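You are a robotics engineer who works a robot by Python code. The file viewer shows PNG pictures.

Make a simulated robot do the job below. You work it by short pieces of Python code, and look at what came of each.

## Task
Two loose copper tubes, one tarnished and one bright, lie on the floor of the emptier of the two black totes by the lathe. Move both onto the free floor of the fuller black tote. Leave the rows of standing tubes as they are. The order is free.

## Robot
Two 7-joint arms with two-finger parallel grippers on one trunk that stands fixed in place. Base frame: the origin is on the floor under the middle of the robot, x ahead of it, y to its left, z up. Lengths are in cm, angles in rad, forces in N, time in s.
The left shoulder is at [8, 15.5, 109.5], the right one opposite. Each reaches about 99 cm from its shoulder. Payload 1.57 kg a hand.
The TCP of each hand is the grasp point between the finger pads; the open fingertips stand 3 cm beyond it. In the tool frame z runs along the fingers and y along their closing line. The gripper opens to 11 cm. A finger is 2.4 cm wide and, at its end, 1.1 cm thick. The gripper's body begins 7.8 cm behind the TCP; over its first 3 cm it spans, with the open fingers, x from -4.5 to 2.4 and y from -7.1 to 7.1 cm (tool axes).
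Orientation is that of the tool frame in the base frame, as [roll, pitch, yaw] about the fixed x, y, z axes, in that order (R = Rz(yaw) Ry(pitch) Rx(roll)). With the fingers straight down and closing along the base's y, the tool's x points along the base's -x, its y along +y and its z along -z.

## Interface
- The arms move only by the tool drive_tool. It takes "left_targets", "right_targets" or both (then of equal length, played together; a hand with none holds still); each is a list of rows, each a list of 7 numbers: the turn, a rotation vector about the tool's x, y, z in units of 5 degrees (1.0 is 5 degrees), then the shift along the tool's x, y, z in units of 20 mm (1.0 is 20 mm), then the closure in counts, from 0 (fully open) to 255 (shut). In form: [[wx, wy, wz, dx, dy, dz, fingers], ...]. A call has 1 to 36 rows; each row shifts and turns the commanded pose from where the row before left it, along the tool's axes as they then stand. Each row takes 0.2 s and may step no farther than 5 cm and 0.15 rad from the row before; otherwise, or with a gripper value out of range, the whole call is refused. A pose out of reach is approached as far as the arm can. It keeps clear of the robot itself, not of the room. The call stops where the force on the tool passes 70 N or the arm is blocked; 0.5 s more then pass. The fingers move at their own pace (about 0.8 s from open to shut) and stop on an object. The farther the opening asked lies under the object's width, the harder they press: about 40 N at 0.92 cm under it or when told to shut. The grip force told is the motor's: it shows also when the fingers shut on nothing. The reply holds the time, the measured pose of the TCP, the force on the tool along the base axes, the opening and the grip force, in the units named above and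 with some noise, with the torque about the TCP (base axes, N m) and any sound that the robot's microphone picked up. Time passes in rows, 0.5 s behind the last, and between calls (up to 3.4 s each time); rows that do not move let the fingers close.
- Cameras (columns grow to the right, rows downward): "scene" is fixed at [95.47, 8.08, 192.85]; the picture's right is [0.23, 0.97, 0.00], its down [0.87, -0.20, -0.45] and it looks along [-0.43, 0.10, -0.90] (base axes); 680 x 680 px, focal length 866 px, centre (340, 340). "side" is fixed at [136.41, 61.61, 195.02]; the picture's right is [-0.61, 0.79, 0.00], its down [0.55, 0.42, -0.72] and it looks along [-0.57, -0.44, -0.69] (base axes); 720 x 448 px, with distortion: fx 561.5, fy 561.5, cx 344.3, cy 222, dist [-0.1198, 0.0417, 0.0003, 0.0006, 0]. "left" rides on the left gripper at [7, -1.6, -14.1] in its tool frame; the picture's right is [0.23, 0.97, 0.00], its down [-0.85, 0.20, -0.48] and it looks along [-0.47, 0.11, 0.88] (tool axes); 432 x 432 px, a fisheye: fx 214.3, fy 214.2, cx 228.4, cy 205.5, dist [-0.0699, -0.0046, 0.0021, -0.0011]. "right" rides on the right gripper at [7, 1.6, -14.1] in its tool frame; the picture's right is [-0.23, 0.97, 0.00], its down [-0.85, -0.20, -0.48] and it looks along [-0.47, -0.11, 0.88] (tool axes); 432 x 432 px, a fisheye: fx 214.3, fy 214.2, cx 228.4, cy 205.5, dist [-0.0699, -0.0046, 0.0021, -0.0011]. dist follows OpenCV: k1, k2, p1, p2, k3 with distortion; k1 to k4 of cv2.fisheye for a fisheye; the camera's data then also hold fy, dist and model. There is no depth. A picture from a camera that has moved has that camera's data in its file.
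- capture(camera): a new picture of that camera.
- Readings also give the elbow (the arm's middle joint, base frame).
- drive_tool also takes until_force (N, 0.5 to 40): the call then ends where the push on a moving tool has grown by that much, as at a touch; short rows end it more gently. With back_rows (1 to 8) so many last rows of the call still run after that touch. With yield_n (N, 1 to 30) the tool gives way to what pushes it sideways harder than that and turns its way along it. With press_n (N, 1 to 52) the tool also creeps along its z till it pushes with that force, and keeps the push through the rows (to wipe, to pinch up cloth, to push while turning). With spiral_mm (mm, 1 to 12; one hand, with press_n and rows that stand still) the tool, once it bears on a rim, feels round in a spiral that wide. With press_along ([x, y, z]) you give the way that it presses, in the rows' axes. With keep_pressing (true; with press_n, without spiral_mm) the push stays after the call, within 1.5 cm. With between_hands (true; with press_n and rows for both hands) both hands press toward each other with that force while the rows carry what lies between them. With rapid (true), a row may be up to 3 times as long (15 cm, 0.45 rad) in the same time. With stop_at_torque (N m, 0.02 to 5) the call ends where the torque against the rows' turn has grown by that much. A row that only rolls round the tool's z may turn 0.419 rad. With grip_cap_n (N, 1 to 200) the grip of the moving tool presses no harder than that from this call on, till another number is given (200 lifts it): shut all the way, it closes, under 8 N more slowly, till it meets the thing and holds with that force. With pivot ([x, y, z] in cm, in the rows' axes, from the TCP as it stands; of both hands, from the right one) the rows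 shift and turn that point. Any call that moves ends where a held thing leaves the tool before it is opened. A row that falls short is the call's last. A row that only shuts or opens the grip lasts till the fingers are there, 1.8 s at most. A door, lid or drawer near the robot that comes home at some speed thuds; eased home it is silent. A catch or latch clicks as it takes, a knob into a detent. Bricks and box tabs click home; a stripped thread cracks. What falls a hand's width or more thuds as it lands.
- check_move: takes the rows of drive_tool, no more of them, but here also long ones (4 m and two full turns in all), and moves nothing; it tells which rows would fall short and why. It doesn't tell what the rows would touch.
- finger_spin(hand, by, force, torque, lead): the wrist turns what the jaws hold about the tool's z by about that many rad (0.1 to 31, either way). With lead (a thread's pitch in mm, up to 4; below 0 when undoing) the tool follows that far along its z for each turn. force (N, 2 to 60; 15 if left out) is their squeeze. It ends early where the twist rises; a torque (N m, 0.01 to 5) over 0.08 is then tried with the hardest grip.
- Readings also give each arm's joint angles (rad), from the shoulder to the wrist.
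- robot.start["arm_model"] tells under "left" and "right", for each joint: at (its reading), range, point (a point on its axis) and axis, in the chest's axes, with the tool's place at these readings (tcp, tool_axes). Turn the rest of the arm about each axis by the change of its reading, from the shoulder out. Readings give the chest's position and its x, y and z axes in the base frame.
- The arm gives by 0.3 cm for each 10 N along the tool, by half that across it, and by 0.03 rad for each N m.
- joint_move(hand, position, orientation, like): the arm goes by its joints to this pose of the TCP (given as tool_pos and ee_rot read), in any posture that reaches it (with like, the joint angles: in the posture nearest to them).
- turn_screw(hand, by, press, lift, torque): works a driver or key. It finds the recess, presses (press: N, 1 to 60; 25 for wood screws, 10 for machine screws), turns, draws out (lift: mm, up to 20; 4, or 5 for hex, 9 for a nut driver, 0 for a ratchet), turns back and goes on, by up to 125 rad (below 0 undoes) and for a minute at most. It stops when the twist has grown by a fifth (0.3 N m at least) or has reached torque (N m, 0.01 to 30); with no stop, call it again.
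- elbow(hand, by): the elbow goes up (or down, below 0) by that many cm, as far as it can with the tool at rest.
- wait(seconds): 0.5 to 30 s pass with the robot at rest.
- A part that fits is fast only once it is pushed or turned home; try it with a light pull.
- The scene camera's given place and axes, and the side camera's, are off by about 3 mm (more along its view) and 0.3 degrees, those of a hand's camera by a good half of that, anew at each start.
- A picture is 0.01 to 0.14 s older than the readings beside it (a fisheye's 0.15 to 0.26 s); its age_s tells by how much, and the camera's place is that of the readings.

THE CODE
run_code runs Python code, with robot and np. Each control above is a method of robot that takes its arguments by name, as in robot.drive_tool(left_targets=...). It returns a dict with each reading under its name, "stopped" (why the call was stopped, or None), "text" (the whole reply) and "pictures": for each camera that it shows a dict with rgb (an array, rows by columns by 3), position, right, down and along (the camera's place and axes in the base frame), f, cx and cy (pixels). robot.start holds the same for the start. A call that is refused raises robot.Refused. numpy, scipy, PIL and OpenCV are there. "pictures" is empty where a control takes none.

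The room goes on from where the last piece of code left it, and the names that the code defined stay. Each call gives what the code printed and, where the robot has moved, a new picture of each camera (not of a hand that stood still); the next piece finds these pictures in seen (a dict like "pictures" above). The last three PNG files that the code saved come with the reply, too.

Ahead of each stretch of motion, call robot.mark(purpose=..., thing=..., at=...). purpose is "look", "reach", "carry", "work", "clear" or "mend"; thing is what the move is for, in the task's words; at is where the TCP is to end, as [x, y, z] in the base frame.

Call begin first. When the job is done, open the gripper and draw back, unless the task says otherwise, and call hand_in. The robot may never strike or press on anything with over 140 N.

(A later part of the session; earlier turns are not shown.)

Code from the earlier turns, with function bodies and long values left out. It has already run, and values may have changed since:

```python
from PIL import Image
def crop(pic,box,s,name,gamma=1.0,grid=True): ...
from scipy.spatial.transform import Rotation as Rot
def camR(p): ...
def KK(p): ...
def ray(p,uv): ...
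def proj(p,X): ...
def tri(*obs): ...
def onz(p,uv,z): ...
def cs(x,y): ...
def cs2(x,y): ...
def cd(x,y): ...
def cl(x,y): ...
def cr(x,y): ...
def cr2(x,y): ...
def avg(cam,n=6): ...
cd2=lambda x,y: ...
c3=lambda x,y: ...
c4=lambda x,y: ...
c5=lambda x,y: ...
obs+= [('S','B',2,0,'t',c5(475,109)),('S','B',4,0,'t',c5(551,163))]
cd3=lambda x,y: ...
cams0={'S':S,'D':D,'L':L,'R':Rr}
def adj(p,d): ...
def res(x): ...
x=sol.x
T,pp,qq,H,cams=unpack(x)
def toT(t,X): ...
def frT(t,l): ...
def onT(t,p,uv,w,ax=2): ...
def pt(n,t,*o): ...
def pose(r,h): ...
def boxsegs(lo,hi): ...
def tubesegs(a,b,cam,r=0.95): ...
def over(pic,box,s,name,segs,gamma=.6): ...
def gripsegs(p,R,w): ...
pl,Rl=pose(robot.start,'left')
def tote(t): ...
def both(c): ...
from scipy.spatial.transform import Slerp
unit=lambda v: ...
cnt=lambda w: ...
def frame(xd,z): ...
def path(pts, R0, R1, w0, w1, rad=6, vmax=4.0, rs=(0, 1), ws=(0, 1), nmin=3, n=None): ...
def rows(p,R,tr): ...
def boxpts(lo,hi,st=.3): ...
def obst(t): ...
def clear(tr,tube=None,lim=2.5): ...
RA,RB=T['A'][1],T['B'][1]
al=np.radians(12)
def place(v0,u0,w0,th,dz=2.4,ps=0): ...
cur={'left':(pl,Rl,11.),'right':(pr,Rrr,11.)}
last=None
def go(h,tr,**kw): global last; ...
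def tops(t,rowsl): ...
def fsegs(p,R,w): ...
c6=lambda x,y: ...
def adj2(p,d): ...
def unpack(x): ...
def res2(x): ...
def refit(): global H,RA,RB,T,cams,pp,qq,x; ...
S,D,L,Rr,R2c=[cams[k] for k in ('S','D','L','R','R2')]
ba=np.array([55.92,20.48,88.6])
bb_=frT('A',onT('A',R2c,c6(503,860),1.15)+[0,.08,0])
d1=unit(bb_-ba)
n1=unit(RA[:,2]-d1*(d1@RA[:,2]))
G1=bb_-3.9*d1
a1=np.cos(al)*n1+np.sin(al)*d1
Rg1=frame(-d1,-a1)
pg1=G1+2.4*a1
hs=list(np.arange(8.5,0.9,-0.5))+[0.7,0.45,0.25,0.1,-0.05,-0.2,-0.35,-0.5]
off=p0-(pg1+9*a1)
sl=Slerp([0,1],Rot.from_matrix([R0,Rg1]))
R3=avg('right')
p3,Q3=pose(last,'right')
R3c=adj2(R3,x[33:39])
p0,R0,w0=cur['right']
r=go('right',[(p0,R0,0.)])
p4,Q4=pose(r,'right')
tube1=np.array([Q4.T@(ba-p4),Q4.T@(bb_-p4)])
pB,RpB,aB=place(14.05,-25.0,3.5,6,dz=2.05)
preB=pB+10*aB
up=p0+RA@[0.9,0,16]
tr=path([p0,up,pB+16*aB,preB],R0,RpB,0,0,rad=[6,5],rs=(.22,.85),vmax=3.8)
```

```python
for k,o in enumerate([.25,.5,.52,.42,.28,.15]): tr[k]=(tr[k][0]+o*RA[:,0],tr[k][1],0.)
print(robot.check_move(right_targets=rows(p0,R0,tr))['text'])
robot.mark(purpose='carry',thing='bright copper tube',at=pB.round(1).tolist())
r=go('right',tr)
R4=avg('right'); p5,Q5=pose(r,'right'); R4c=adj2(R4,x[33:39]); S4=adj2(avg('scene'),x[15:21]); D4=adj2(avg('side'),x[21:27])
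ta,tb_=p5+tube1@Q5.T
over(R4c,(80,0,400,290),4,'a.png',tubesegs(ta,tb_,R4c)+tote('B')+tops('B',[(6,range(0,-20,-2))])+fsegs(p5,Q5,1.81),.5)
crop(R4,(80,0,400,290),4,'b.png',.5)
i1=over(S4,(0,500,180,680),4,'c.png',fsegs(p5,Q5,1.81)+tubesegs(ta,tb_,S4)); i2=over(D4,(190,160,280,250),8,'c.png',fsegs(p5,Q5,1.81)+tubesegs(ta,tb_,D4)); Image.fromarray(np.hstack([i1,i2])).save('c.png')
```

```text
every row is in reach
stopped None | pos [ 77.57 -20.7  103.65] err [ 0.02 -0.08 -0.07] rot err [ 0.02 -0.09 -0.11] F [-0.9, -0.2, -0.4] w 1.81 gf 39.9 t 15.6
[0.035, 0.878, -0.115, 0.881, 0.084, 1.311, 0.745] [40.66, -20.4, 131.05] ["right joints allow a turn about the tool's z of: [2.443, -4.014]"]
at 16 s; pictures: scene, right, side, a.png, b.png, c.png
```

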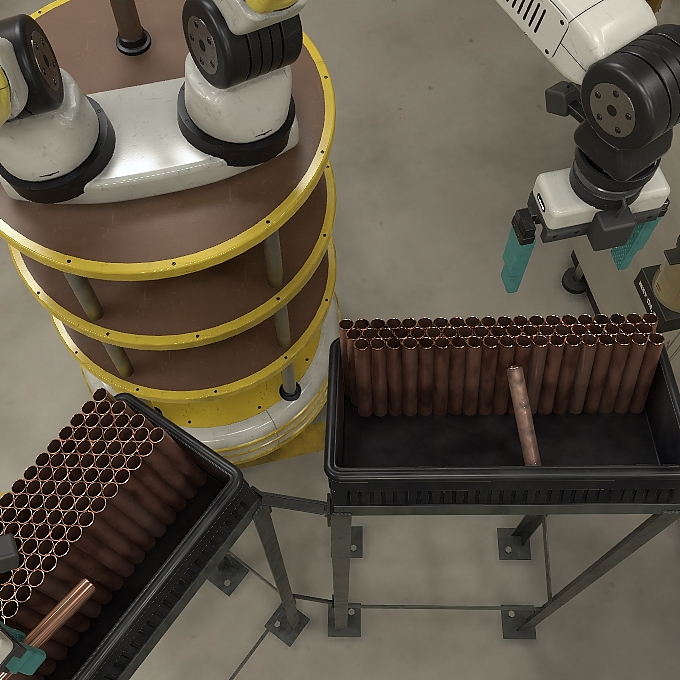

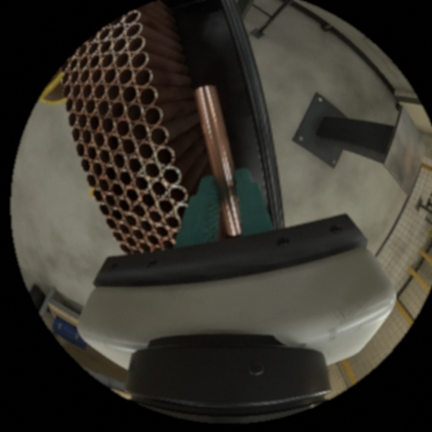

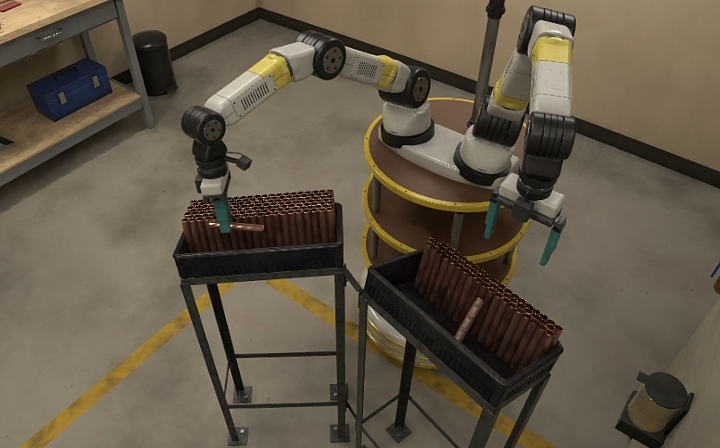

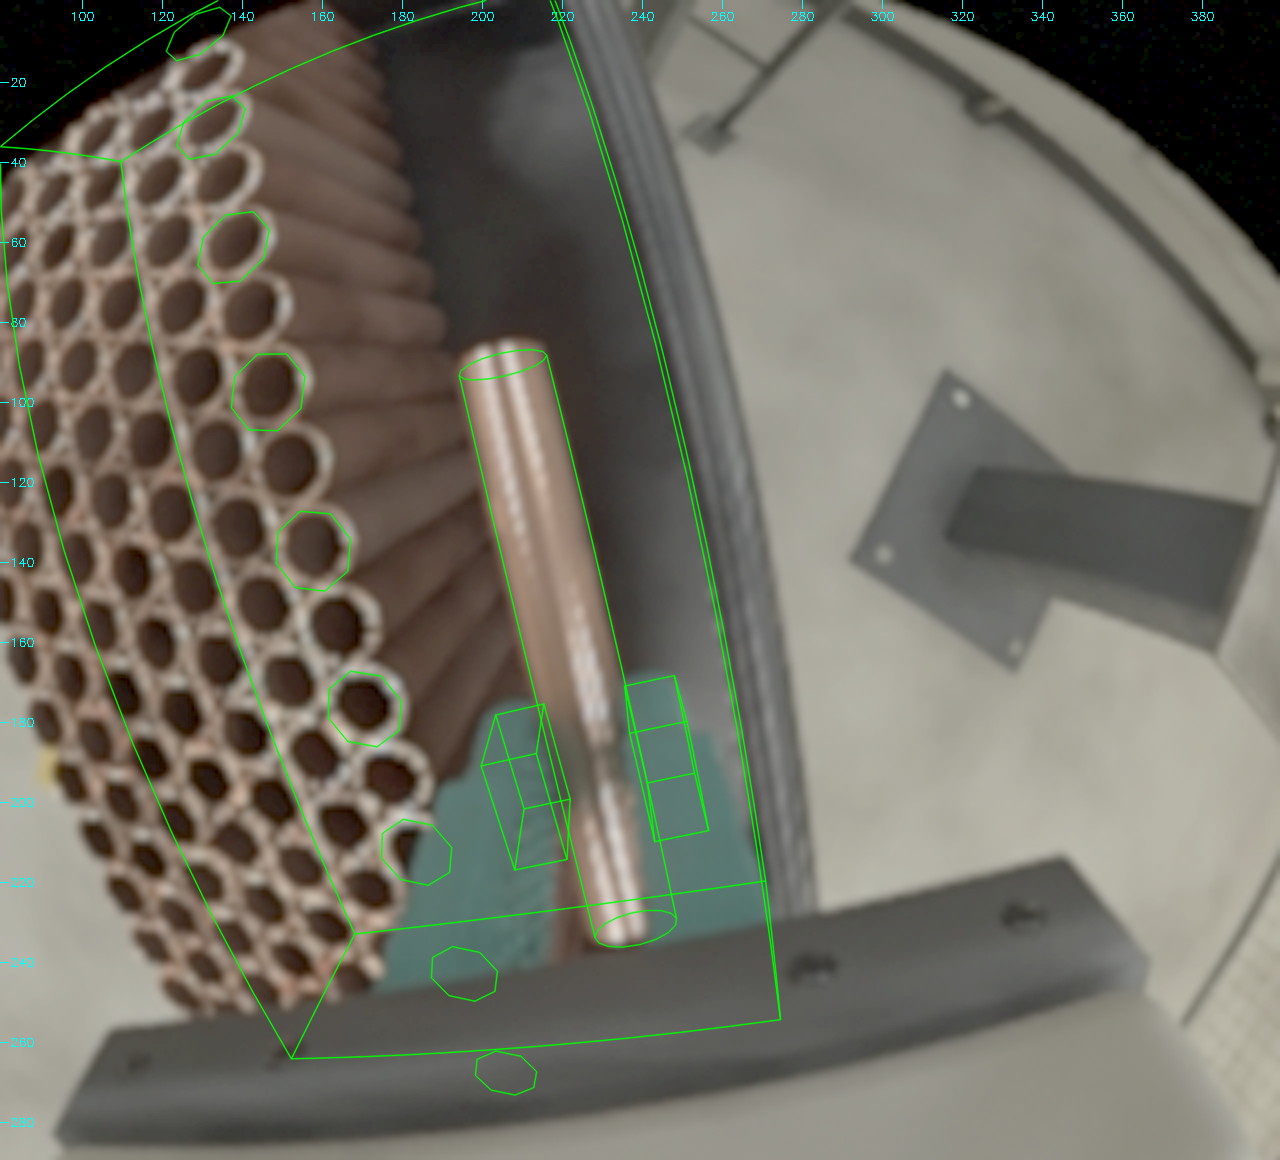

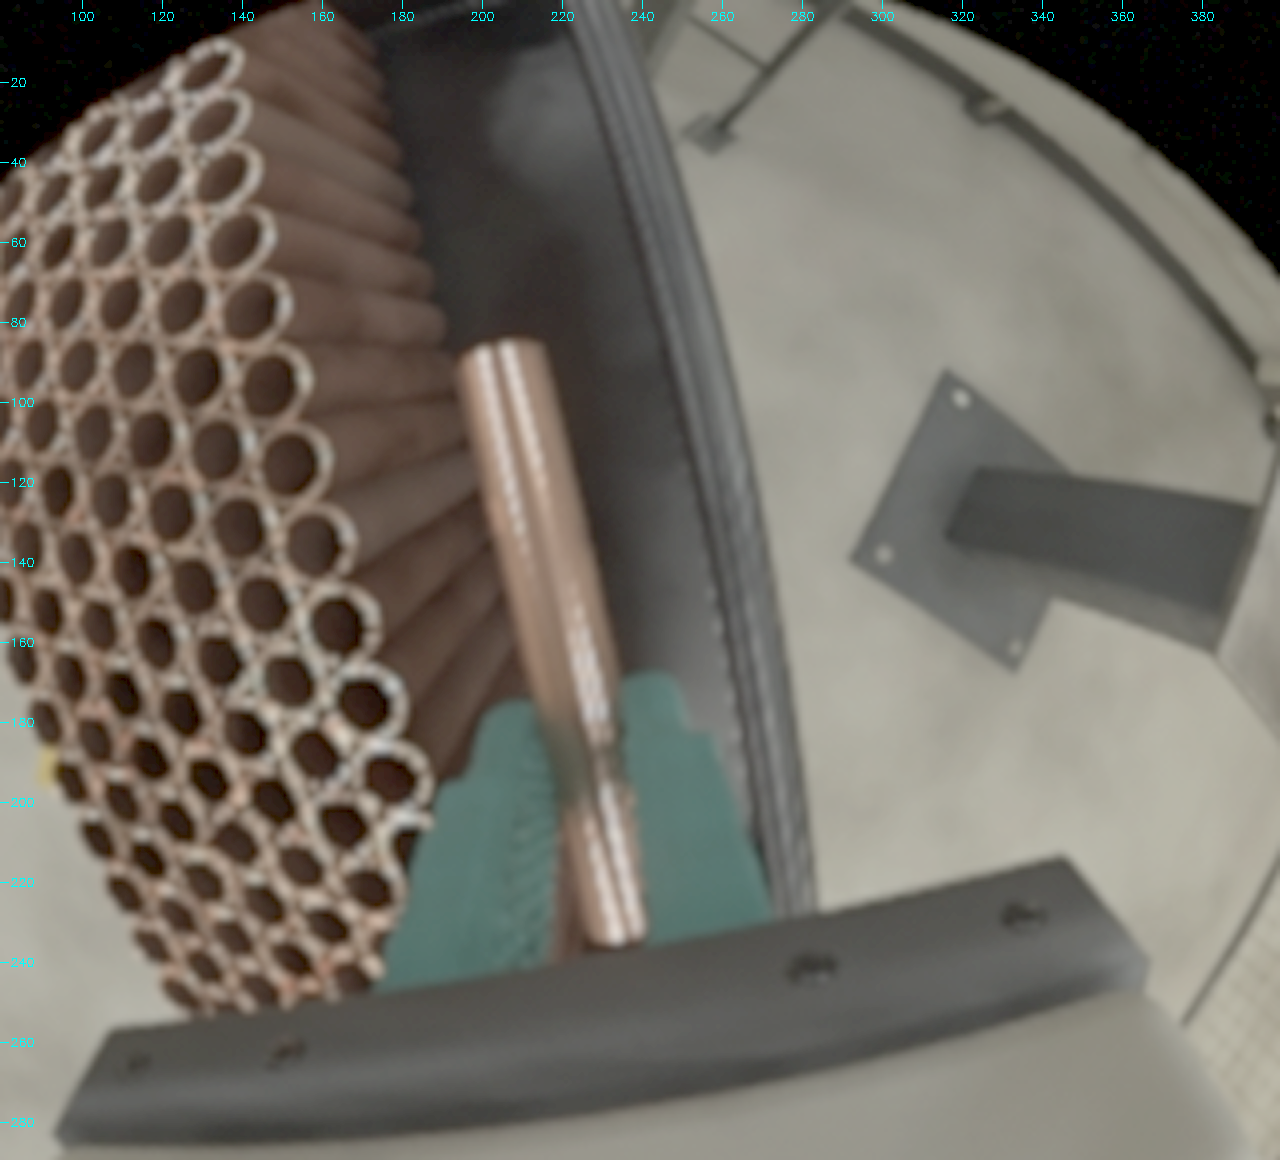

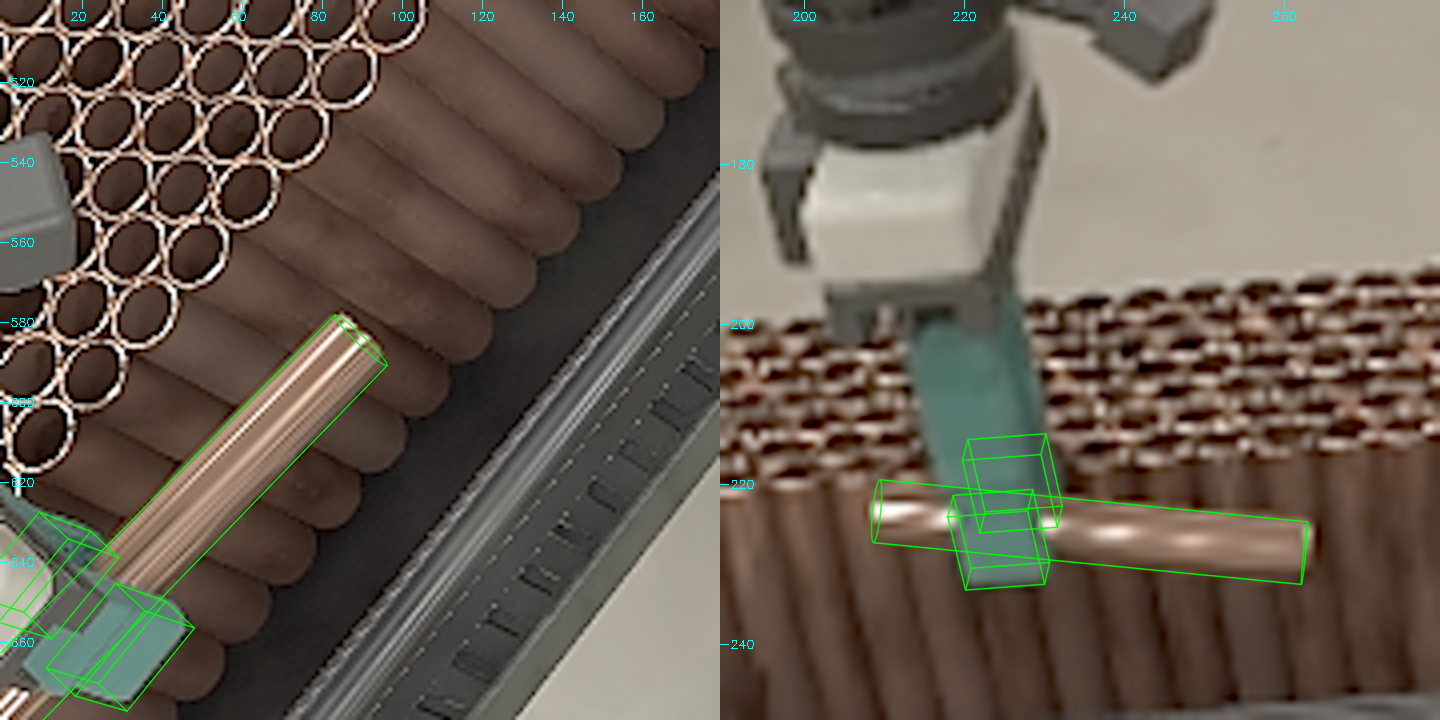

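```python
c7=lambda x,y:(80+x/4-.5,y/4-.5)
for i,q in zip(range(-4,-14,-1),[(215,124),(225,180),(238,243),(254,313),(273,387),(294,464),(317,544),(342,624),(368,703),(396,777)]): obs.append(('R4','B',6,i,'t',c7(*q)))
for i,q in zip(range(-6,-13,-1),[(110,243),(121,305),(135,372),(151,440),(171,512),(194,586),(220,660)]): print(i,onT('B',R4c,c7(*q),H)/[qq,pp,1])
cams0['R4']=R4
refit(); R4c=cams['R4']; S=cams['S']; D=cams['D']
for q in [(560,10),(625,220),(680,430),(715,600),(748,800)]: print(onT('B',R4c,c7(*q),0),onT('B',R4c,c7(*q),8.4))
for q in [c5(915,395),c5(600,790),c5(290,1190)]: print('S rim',onT('B',S,q,17.75,0))
print('R floor edge',[onT('B',cams['R'],cr2(*q),17.75,0) for q in [(940,548),(755,720)]])
```

```text
-6 [ 4.06 -4.93 12.95]
-7 [ 4.06 -5.95 12.95]
-8 [ 4.06 -6.97 12.95]
-9 [ 4.05 -7.93 12.95]
-10 [ 4.05 -8.92 12.95]
-11 [ 4.05 -9.92 12.95]
-12 [  4.06 -10.93  12.95]
[51.61 19.85 86.33] [  3.87 -16.31 -15.07] [52.4  -7.61 86.56] [  3.84 -14.38  39.21] [ 1.92  1.68 12.93]
[[-0.2  -0.1   0.35 -0.04  0.12  0.09]
 [-0.07 -0.14  0.08 -0.03 -0.12 -0.13]
 [-0.03  0.2   0.24 -0.1  -0.07  0.07]
 [ 0.09  0.06 -0.54  0.07  0.25 -0.03]]
0.705405637742158 3.567445125966073 [-0.3  -0.05  0.24 -0.62 -1.19 -0.7  -1.45 -0.81  0.05 -0.12 -0.15  0.31  0.56 -0.04 -0.95 -0.76]
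[17.95 -0.52  0.  ] [18.05 -5.37  8.4 ]
[ 17.83 -11.14   0.  ] [ 17.96 -13.01   8.4 ]
[ 17.86 -19.36   0.  ] [ 17.98 -18.91   8.4 ]
[ 17.81 -25.71   0.  ] [ 17.94 -23.47   8.4 ]
[ 17.7  -33.94   0.  ] [ 17.86 -29.39   8.4 ]
S rim [17.75  1.22  7.71]
S rim [ 17.75 -12.17   7.74]
S rim [ 17.75 -24.57   7.4 ]
R floor edge [array([17.75, -0.25,  1.3 ]), array([ 17.75, -10.14,   0.71])]
at 16 s; pictures: none, as the robot has not moved
```

```python
def obst(t):
    u0,u1,vr=(-1.0,37.8,4.3) if t=='A' else (-37.7,1.2,11.03)
    return {'rows':((-1,u0,0),(vr,u1,12.95)),'far':((17.85,u0-1.5,-2),(19.5,u1+1.5,8.5)),'e0':((-2.5,u0-1.5,-2),(19.5,u0,8.6)),'e1':((-2.5,u1,-2),(19.5,u1+1.5,8.6)),'back':((-2.5,u0,-2),(-1,u1,8.6)),'floor':((-1,u0,-3),(18,u1,0))}
tube1=np.array([[8.85,0,4.0],[-3.85,0,1.3]])
for v0,w0,th,ps in [(14.05,3.3,6,3),(14.1,3.3,5,3),(14.15,3.35,4,3.5),(14.05,3.15,6,2)]:
    p,R,a=place(v0,-25,w0,th,2.1,ps); print(v0,w0,th,ps,p,clear([(p,R,2.4)],tube1))
```

```text
14.05 3.3 6 3 [ 78.32 -18.98  93.69] {'body-B-rows': 0.49, 'fing-B-rows': 0.42, 'fing-B-far': 0.44, 'fing-B-floor': 2.1, 'tube-B-rows': 1.83, 'tube-B-floor': 0.04}
14.1 3.3 5 3 [ 78.33 -18.97  93.7 ] {'body-B-rows': 0.42, 'fing-B-rows': 0.43, 'fing-B-far': 0.48, 'fing-B-floor': 2.14, 'tube-B-rows': 1.92, 'tube-B-floor': 0.04}
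14.15 3.35 4 3.5 [ 78.32 -18.96  93.76] {'body-B-rows': 0.39, 'fing-B-rows': 0.45, 'fing-B-far': 0.53, 'fing-B-floor': 2.22, 'tube-B-rows': 2.0, 'tube-B-floor': 0.01}
14.05 3.15 6 2 [ 78.37 -18.98  93.55] {'body-B-rows': 0.39, 'fing-B-rows': 0.42, 'fing-B-far': 0.43, 'fing-B-floor': 1.97, 'tube-B-rows': 1.84, 'tube-B-floor': 0.04}
at 16 s; pictures: none, as the robot has not moved
```

```python
pB,RpB,aB=place(14.05,-25,3.25,6,2.1,3)
def descend(h,pT,RT,w):
    p0,R0,w0=cur[h]; Ln=np.linalg.norm(pT-p0); sl=Slerp([0,1],Rot.from_matrix([R0,RT]))
    n=int(np.ceil((Ln-0.9)/0.5)); ss=list(np.linspace(0,Ln-0.9,n+1)[1:])+[Ln-.55,Ln-.3,Ln-.12,Ln]
    return [(p0+(pT-p0)*s/Ln,sl(min(1,s/(.6*Ln))).as_matrix(),w) for s in ss]
tr=descend('right',pB,RpB,0.); print(len(tr),clear(tr,tube1))
r=go('right',tr,until_force=2.5)
print(r['right_moment'],clear([(*pose(r,'right'),2.4)],tube1))
R5=avg('right',4); crop(R5,(80,0,400,290),4,'a.png',.5)
```

```text
23 {'body-B-rows': 0.44, 'fing-B-rows': 0.67, 'fing-B-far': 0.68, 'fing-B-floor': 2.08, 'tube-B-rows': 1.83, 'tube-B-far': 2.36, 'tube-B-floor': -0.01}
stopped stopped in row 23 (right hand): the force on the tool changed by as much as was asked; the commanded pose now lies on the row's line, as far along as the tool got | pos [ 78.25 -19.11  93.69] err [-0.08 -0.14  0.04] rot err [-0.23  0.24  0.16] F [0.0, 0.0, -0.8] w 1.81 gf 39.5 t 20.9
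[0.01, 0.949, -0.127, 1.038, 0.073, 1.047, 0.759] [42.04, -19.31, 128.6] ["right joints allow a turn about the tool's z of: [2.618, -4.189]", "stopped in row 23 (right hand): the force on the tool changed by as much as was asked; the commanded pose now lies on the row's line, as far along as the tool got"]
[0.01, -0.04, -0.03] {'body-B-rows': 0.5, 'fing-B-rows': 0.28, 'fing-B-far': 0.59, 'fing-B-floor': 2.15, 'tube-B-rows': 1.74, 'tube-B-floor': 0.11}
at 21 s; pictures: scene, right, side, a.png
```

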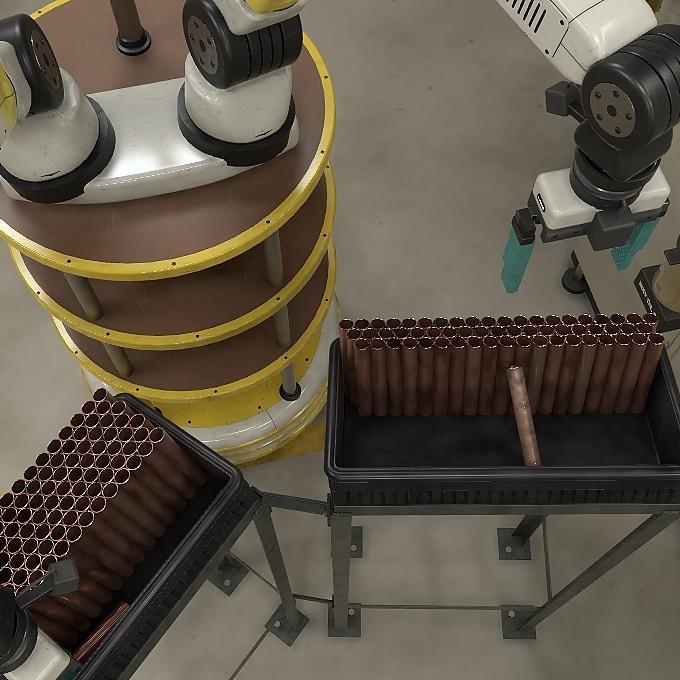

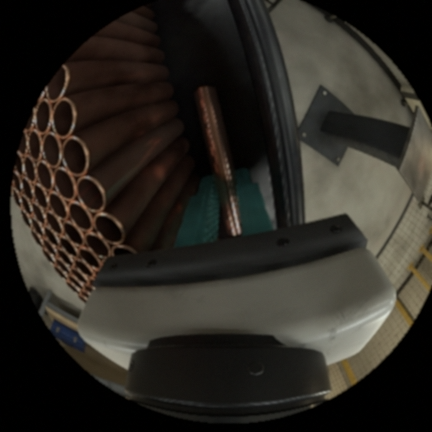

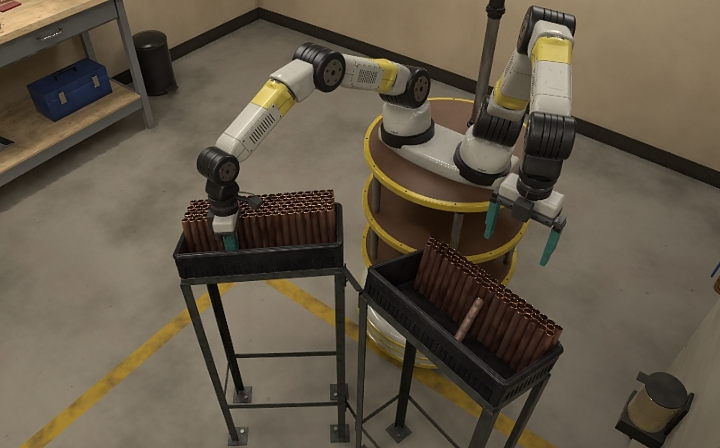

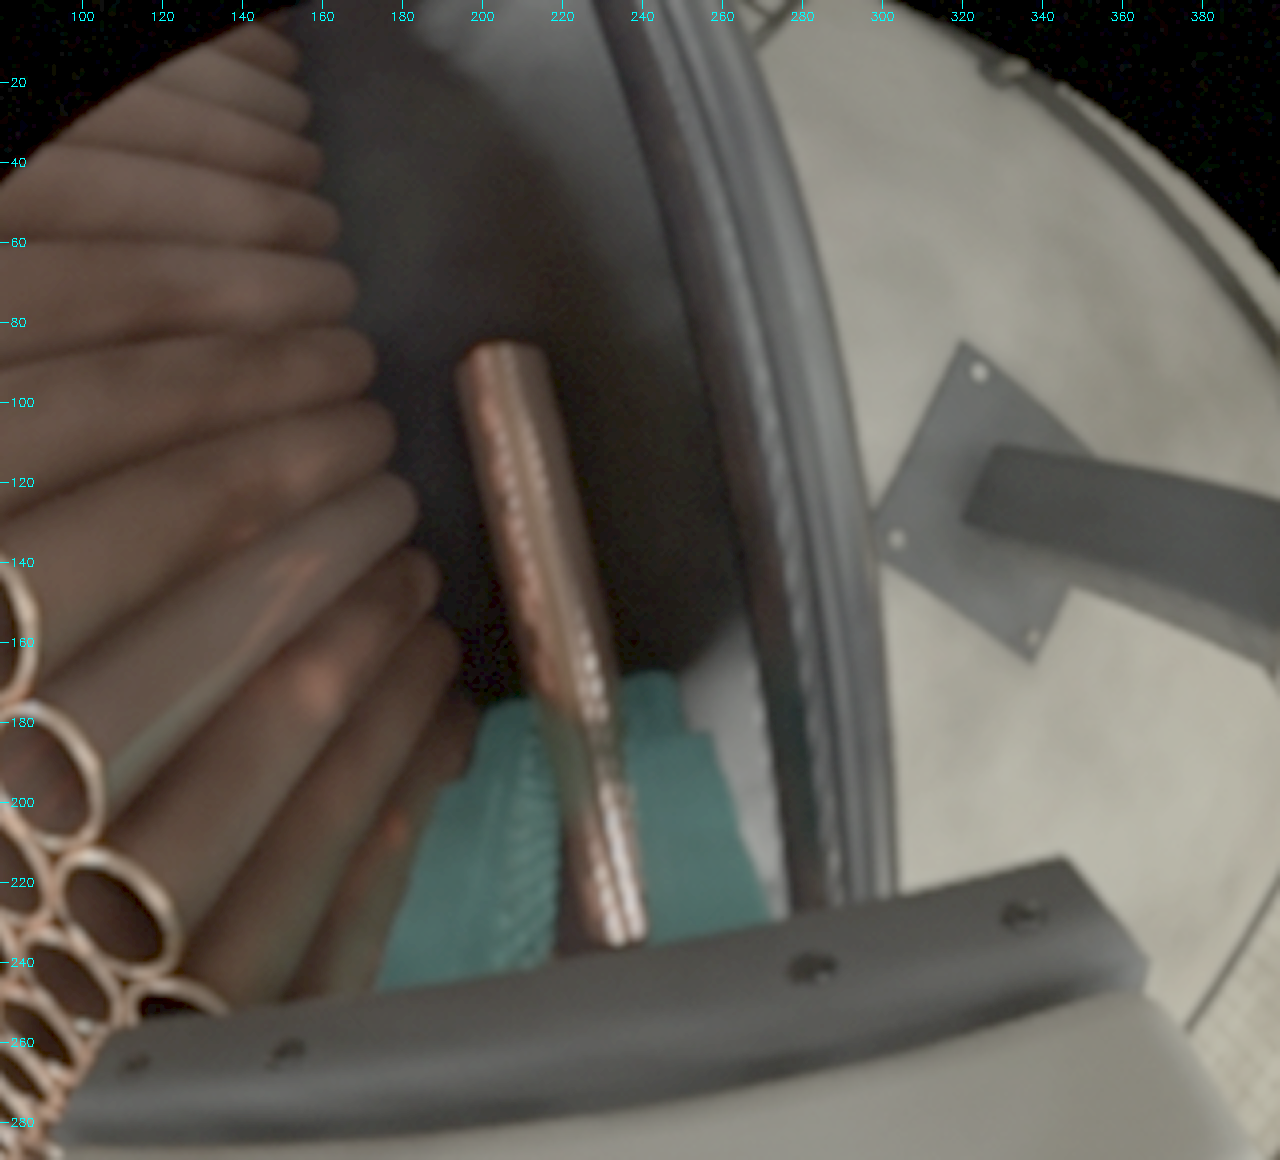

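```python
p0,R0,w0=cur['right']
park=np.array([60.,-32.,116.])
robot.mark(purpose='clear',thing='bright copper tube',at=park.tolist())
r=go('right',[(p0,R0,2.45)])
R5=avg('right',4); crop(R5,(80,0,400,290),4,'a.png',.5)
```

```text
stopped None | pos [ 78.29 -18.87  93.71] err [0.04 0.24 0.02] rot err [ 0.11  0.   -0.  ] F [0.1, 0.2, 0.5] w 2.4 gf 0.2 t 21.6
[0.01, 0.951, -0.127, 1.033, 0.073, 1.051, 0.761] [42.04, -19.31, 128.6] ["right joints allow a turn about the tool's z of: [2.618, -4.189]"]
at 22 s; pictures: scene, right, side, a.png
```

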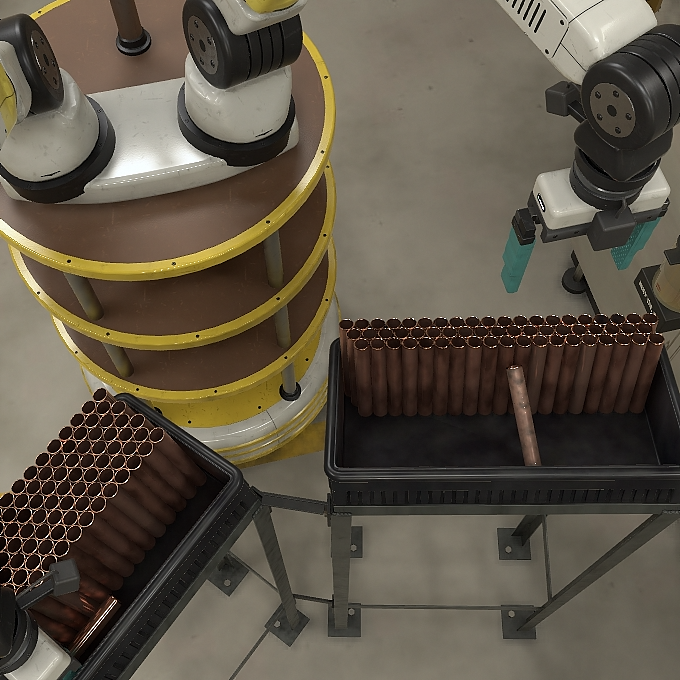

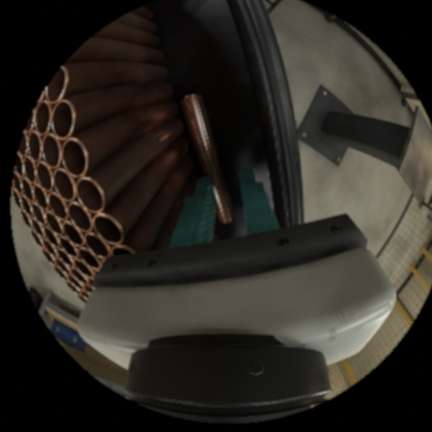

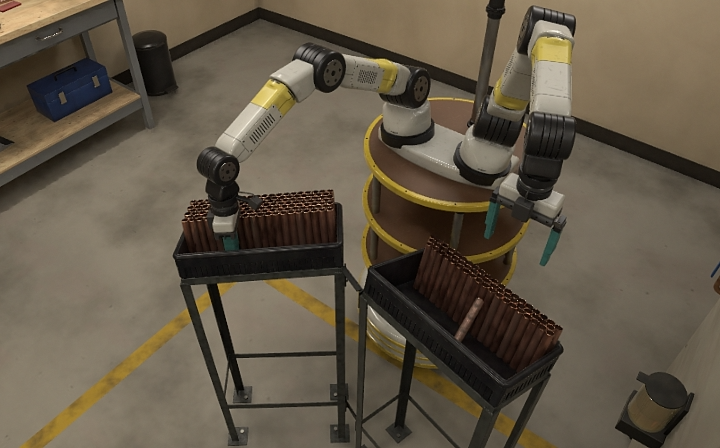

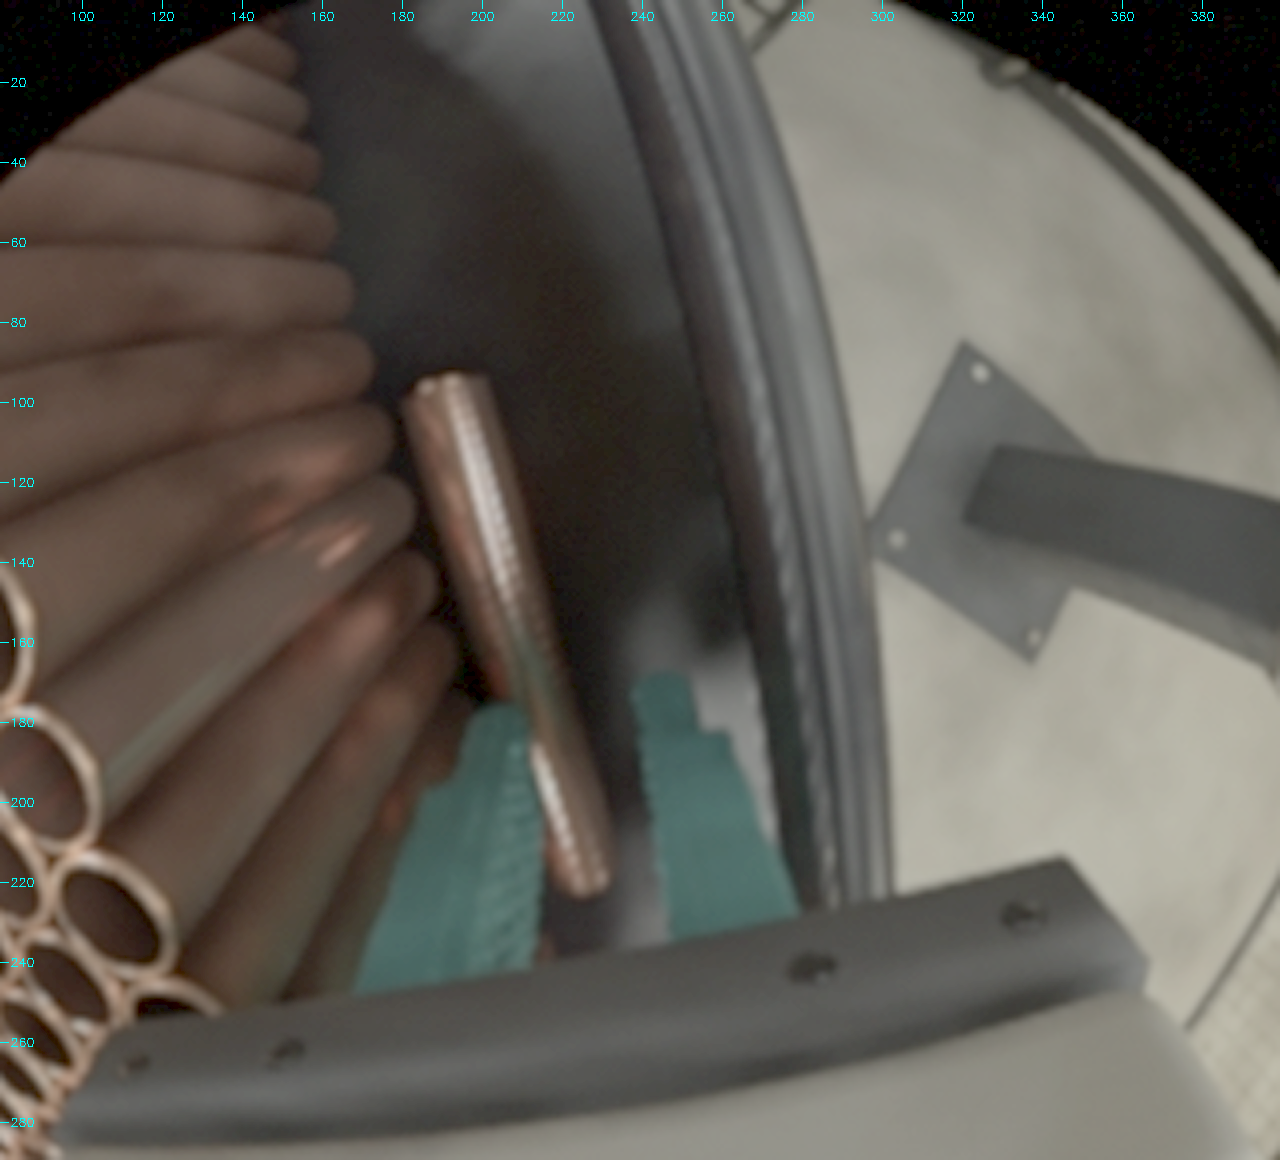

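```python
p0,R0,w0=cur['right']
park=np.array([68.,-30.,115.])
robot.mark(purpose='clear',thing='bright copper tube',at=park.tolist())
tr=path([p0,p0+19*aB,park],R0,R0,2.45,11,rad=6,ws=(.6,1),vmax=3.6)
c=clear(tr); print(len(tr),c); assert min(c.values())>0.2
# left plan
S,D,L,Rr,R2c=[cams[k] for k in ('S','D','L','R','R2')]
tt=pt('tarn top','A',(S,c4(143,403)),(L,cl(722,475)),(D,cd2(752,447)),(Rr,cr(752,545)),(R2c,c6(1172,640)))
tb2=pt('tarn bot','A',(L,cl(685,695)),(Rr,cr(614,786)),(R2c,c6(975,913)))
d2=unit(tt-tb2); tb2=tt-12.8*d2; al2=np.radians(13)
n2=unit(RA[:,2]-d2*(d2@RA[:,2])); G2=tt-3.8*d2; a2=np.cos(al2)*n2+np.sin(al2)*d2; Rg2=frame(d2,-a2); pg2=G2+2.2*a2
tube2=np.array([Rg2.T@(tb2-pg2),Rg2.T@(tt-pg2)])
print(pg2,a2,tube2,clear([(pg2+k*a2,Rg2,4.0) for k in range(8)]))
pre2=pg2+6*a2
pC,RpC,aC=place(14.05,-3.9,3.15,6,2.2,-1)
print(clear([(pC,RpC,2.4)],tube2))
trl=path([pl,pre2+6*a2,pre2],Rl,Rg2,11,4.0,rad=7,rs=(0,.9),ws=(0,.8),vmax=3.0); cl_=clear(trl); print(len(trl),cl_)
r=go('right',tr)
print(robot.check_move(left_targets=rows(pl,Rl,[(pre2,Rg2,4),(pg2,Rg2,4),(pg2+[0,0,12],Rg2,4),(pC+16*aC,RpC,4),(pC+7*aC,RpC,4),(pC,RpC,4)]))['text'])
```

```text
11 {'body-B-rows': 1.15, 'fing-B-rows': 0.33, 'fing-B-far': 0.55}
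tarn top [58.01 38.09 98.59] [ 4.82 20.   10.04] [[-0.0, -0.3], [-0.3, 0.7], [0.1, 0.1], [-0.2, -0.1], [0.3, -0.6]]
tarn bot [69.06 37.97 92.52] [13.39 22.16  1.04] [[-0.0, -0.3], [-0.1, -0.1], [0.3, 0.6]]
[61.94 38.06 98.88] [0.27 0.   0.96] [[-8.77 -0.    4.22]
 [ 3.7  -0.    1.35]] {'fing-A-rows': 0.95}
{'body-B-rows': 0.53, 'fing-B-rows': 0.43, 'fing-B-far': 0.42, 'fing-B-floor': 2.09, 'tube-B-rows': 1.85, 'tube-B-e1': 1.18, 'tube-B-floor': 0.07}
8 {}
stopped None | pos [ 68.01 -29.77 115.13] err [0.01 0.23 0.13] rot err [-0.06 -0.06 -0.01] F [0.4, 0.2, -0.1] w 11.02 gf 0.1 t 24.2
[0.117, 0.536, -0.159, 1.138, 0.061, 1.353, 0.614] [31.23, -23.75, 140.39] ["right joints allow a turn about the tool's z of: [2.618, -4.014]"]
every row is in reach
at 24 s; pictures: scene, right, side
```

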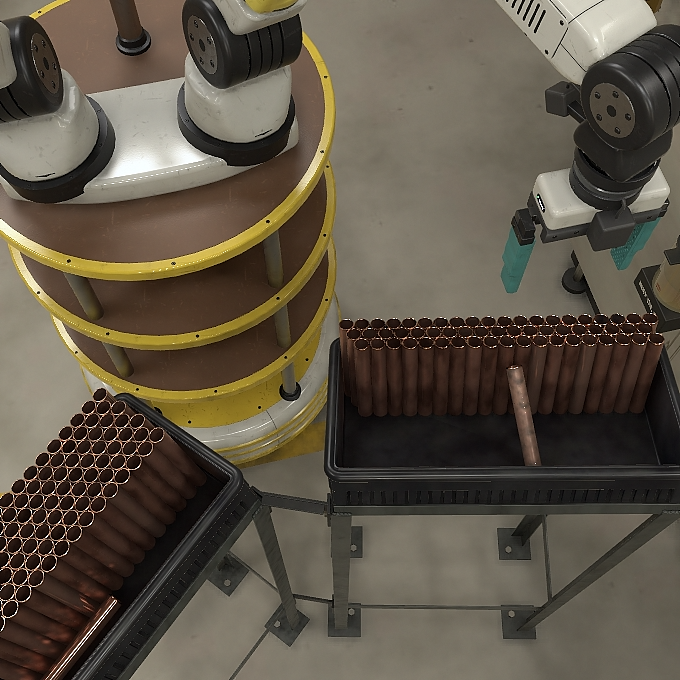

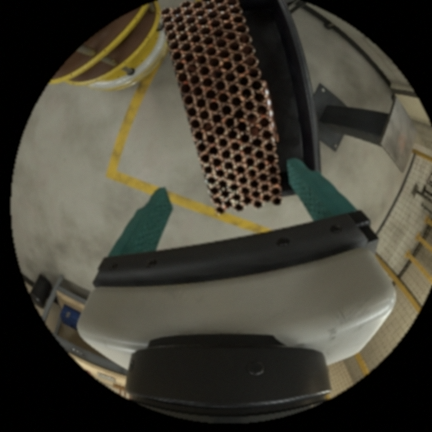

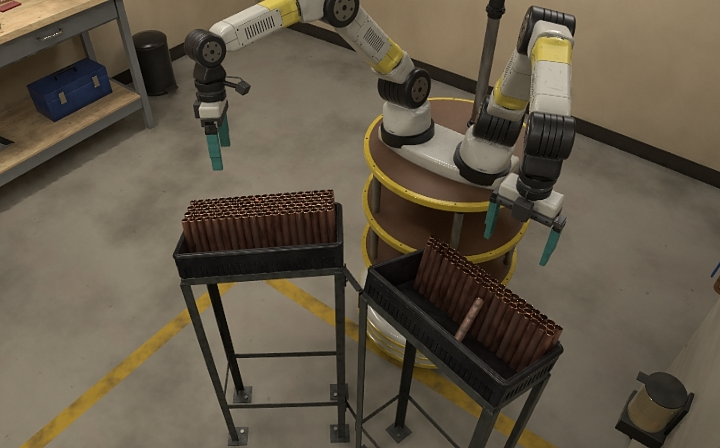

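```python
robot.mark(purpose='reach',thing='tarnished copper tube',at=pg2.round(1).tolist())
trl=path([pl,pre2+4*a2,pre2],Rl,Rg2,11,4.0,rad=7,rs=(0,.9),ws=(0,.7),vmax=2.8); print(len(trl),clear(trl))
r=go('left',trl)
L2=avg('left'); p6,Q6=pose(r,'left'); L2c=adj2(L2,x[27:33]); S6=adj2(avg('scene'),x[15:21]); D6=adj2(avg('side'),x[21:27])
over(L2c,(80,0,400,290),4,'a.png',tubesegs(tt,tb2,L2c)+tote('A')+tops('A',[(2,range(1,20,2))])+fsegs(p6,Q6,r['left_width']),.55)
crop(L2,(80,0,400,290),4,'b.png',.55)
i1=over(S6,(470,310,590,480),5,'c.png',fsegs(p6,Q6,r['left_width'])+tubesegs(tt,tb2,S6)); i2=over(D6,(440,260,510,345),10,'c.png',fsegs(p6,Q6,r['left_width'])+tubesegs(tt,tb2,D6)); Image.fromarray(np.hstack([i1,i2])).save('c.png')
print(onT('B',S6,(113,599),.93),onT('B',S6,(55,676),.93))
```

```text
8 {}
stopped None | pos [ 63.58  38.15 104.64] err [ 0.02  0.07 -0.01] rot err [ 0.19 -0.05  0.03] F [0.3, 0.6, -0.1] w 4.03 gf 0.0 t 26.4
[0.276, 0.761, -0.065, 1.023, -0.182, 1.571, -0.293] [36.7, 27.68, 133.53] ["left joints allow a turn about the tool's z of: [2.967, -3.665]"]
[ 11.73 -16.85   0.93] [ 12.13 -26.91   0.93]
at 26 s; pictures: scene, left, side, a.png, b.png, c.png
```

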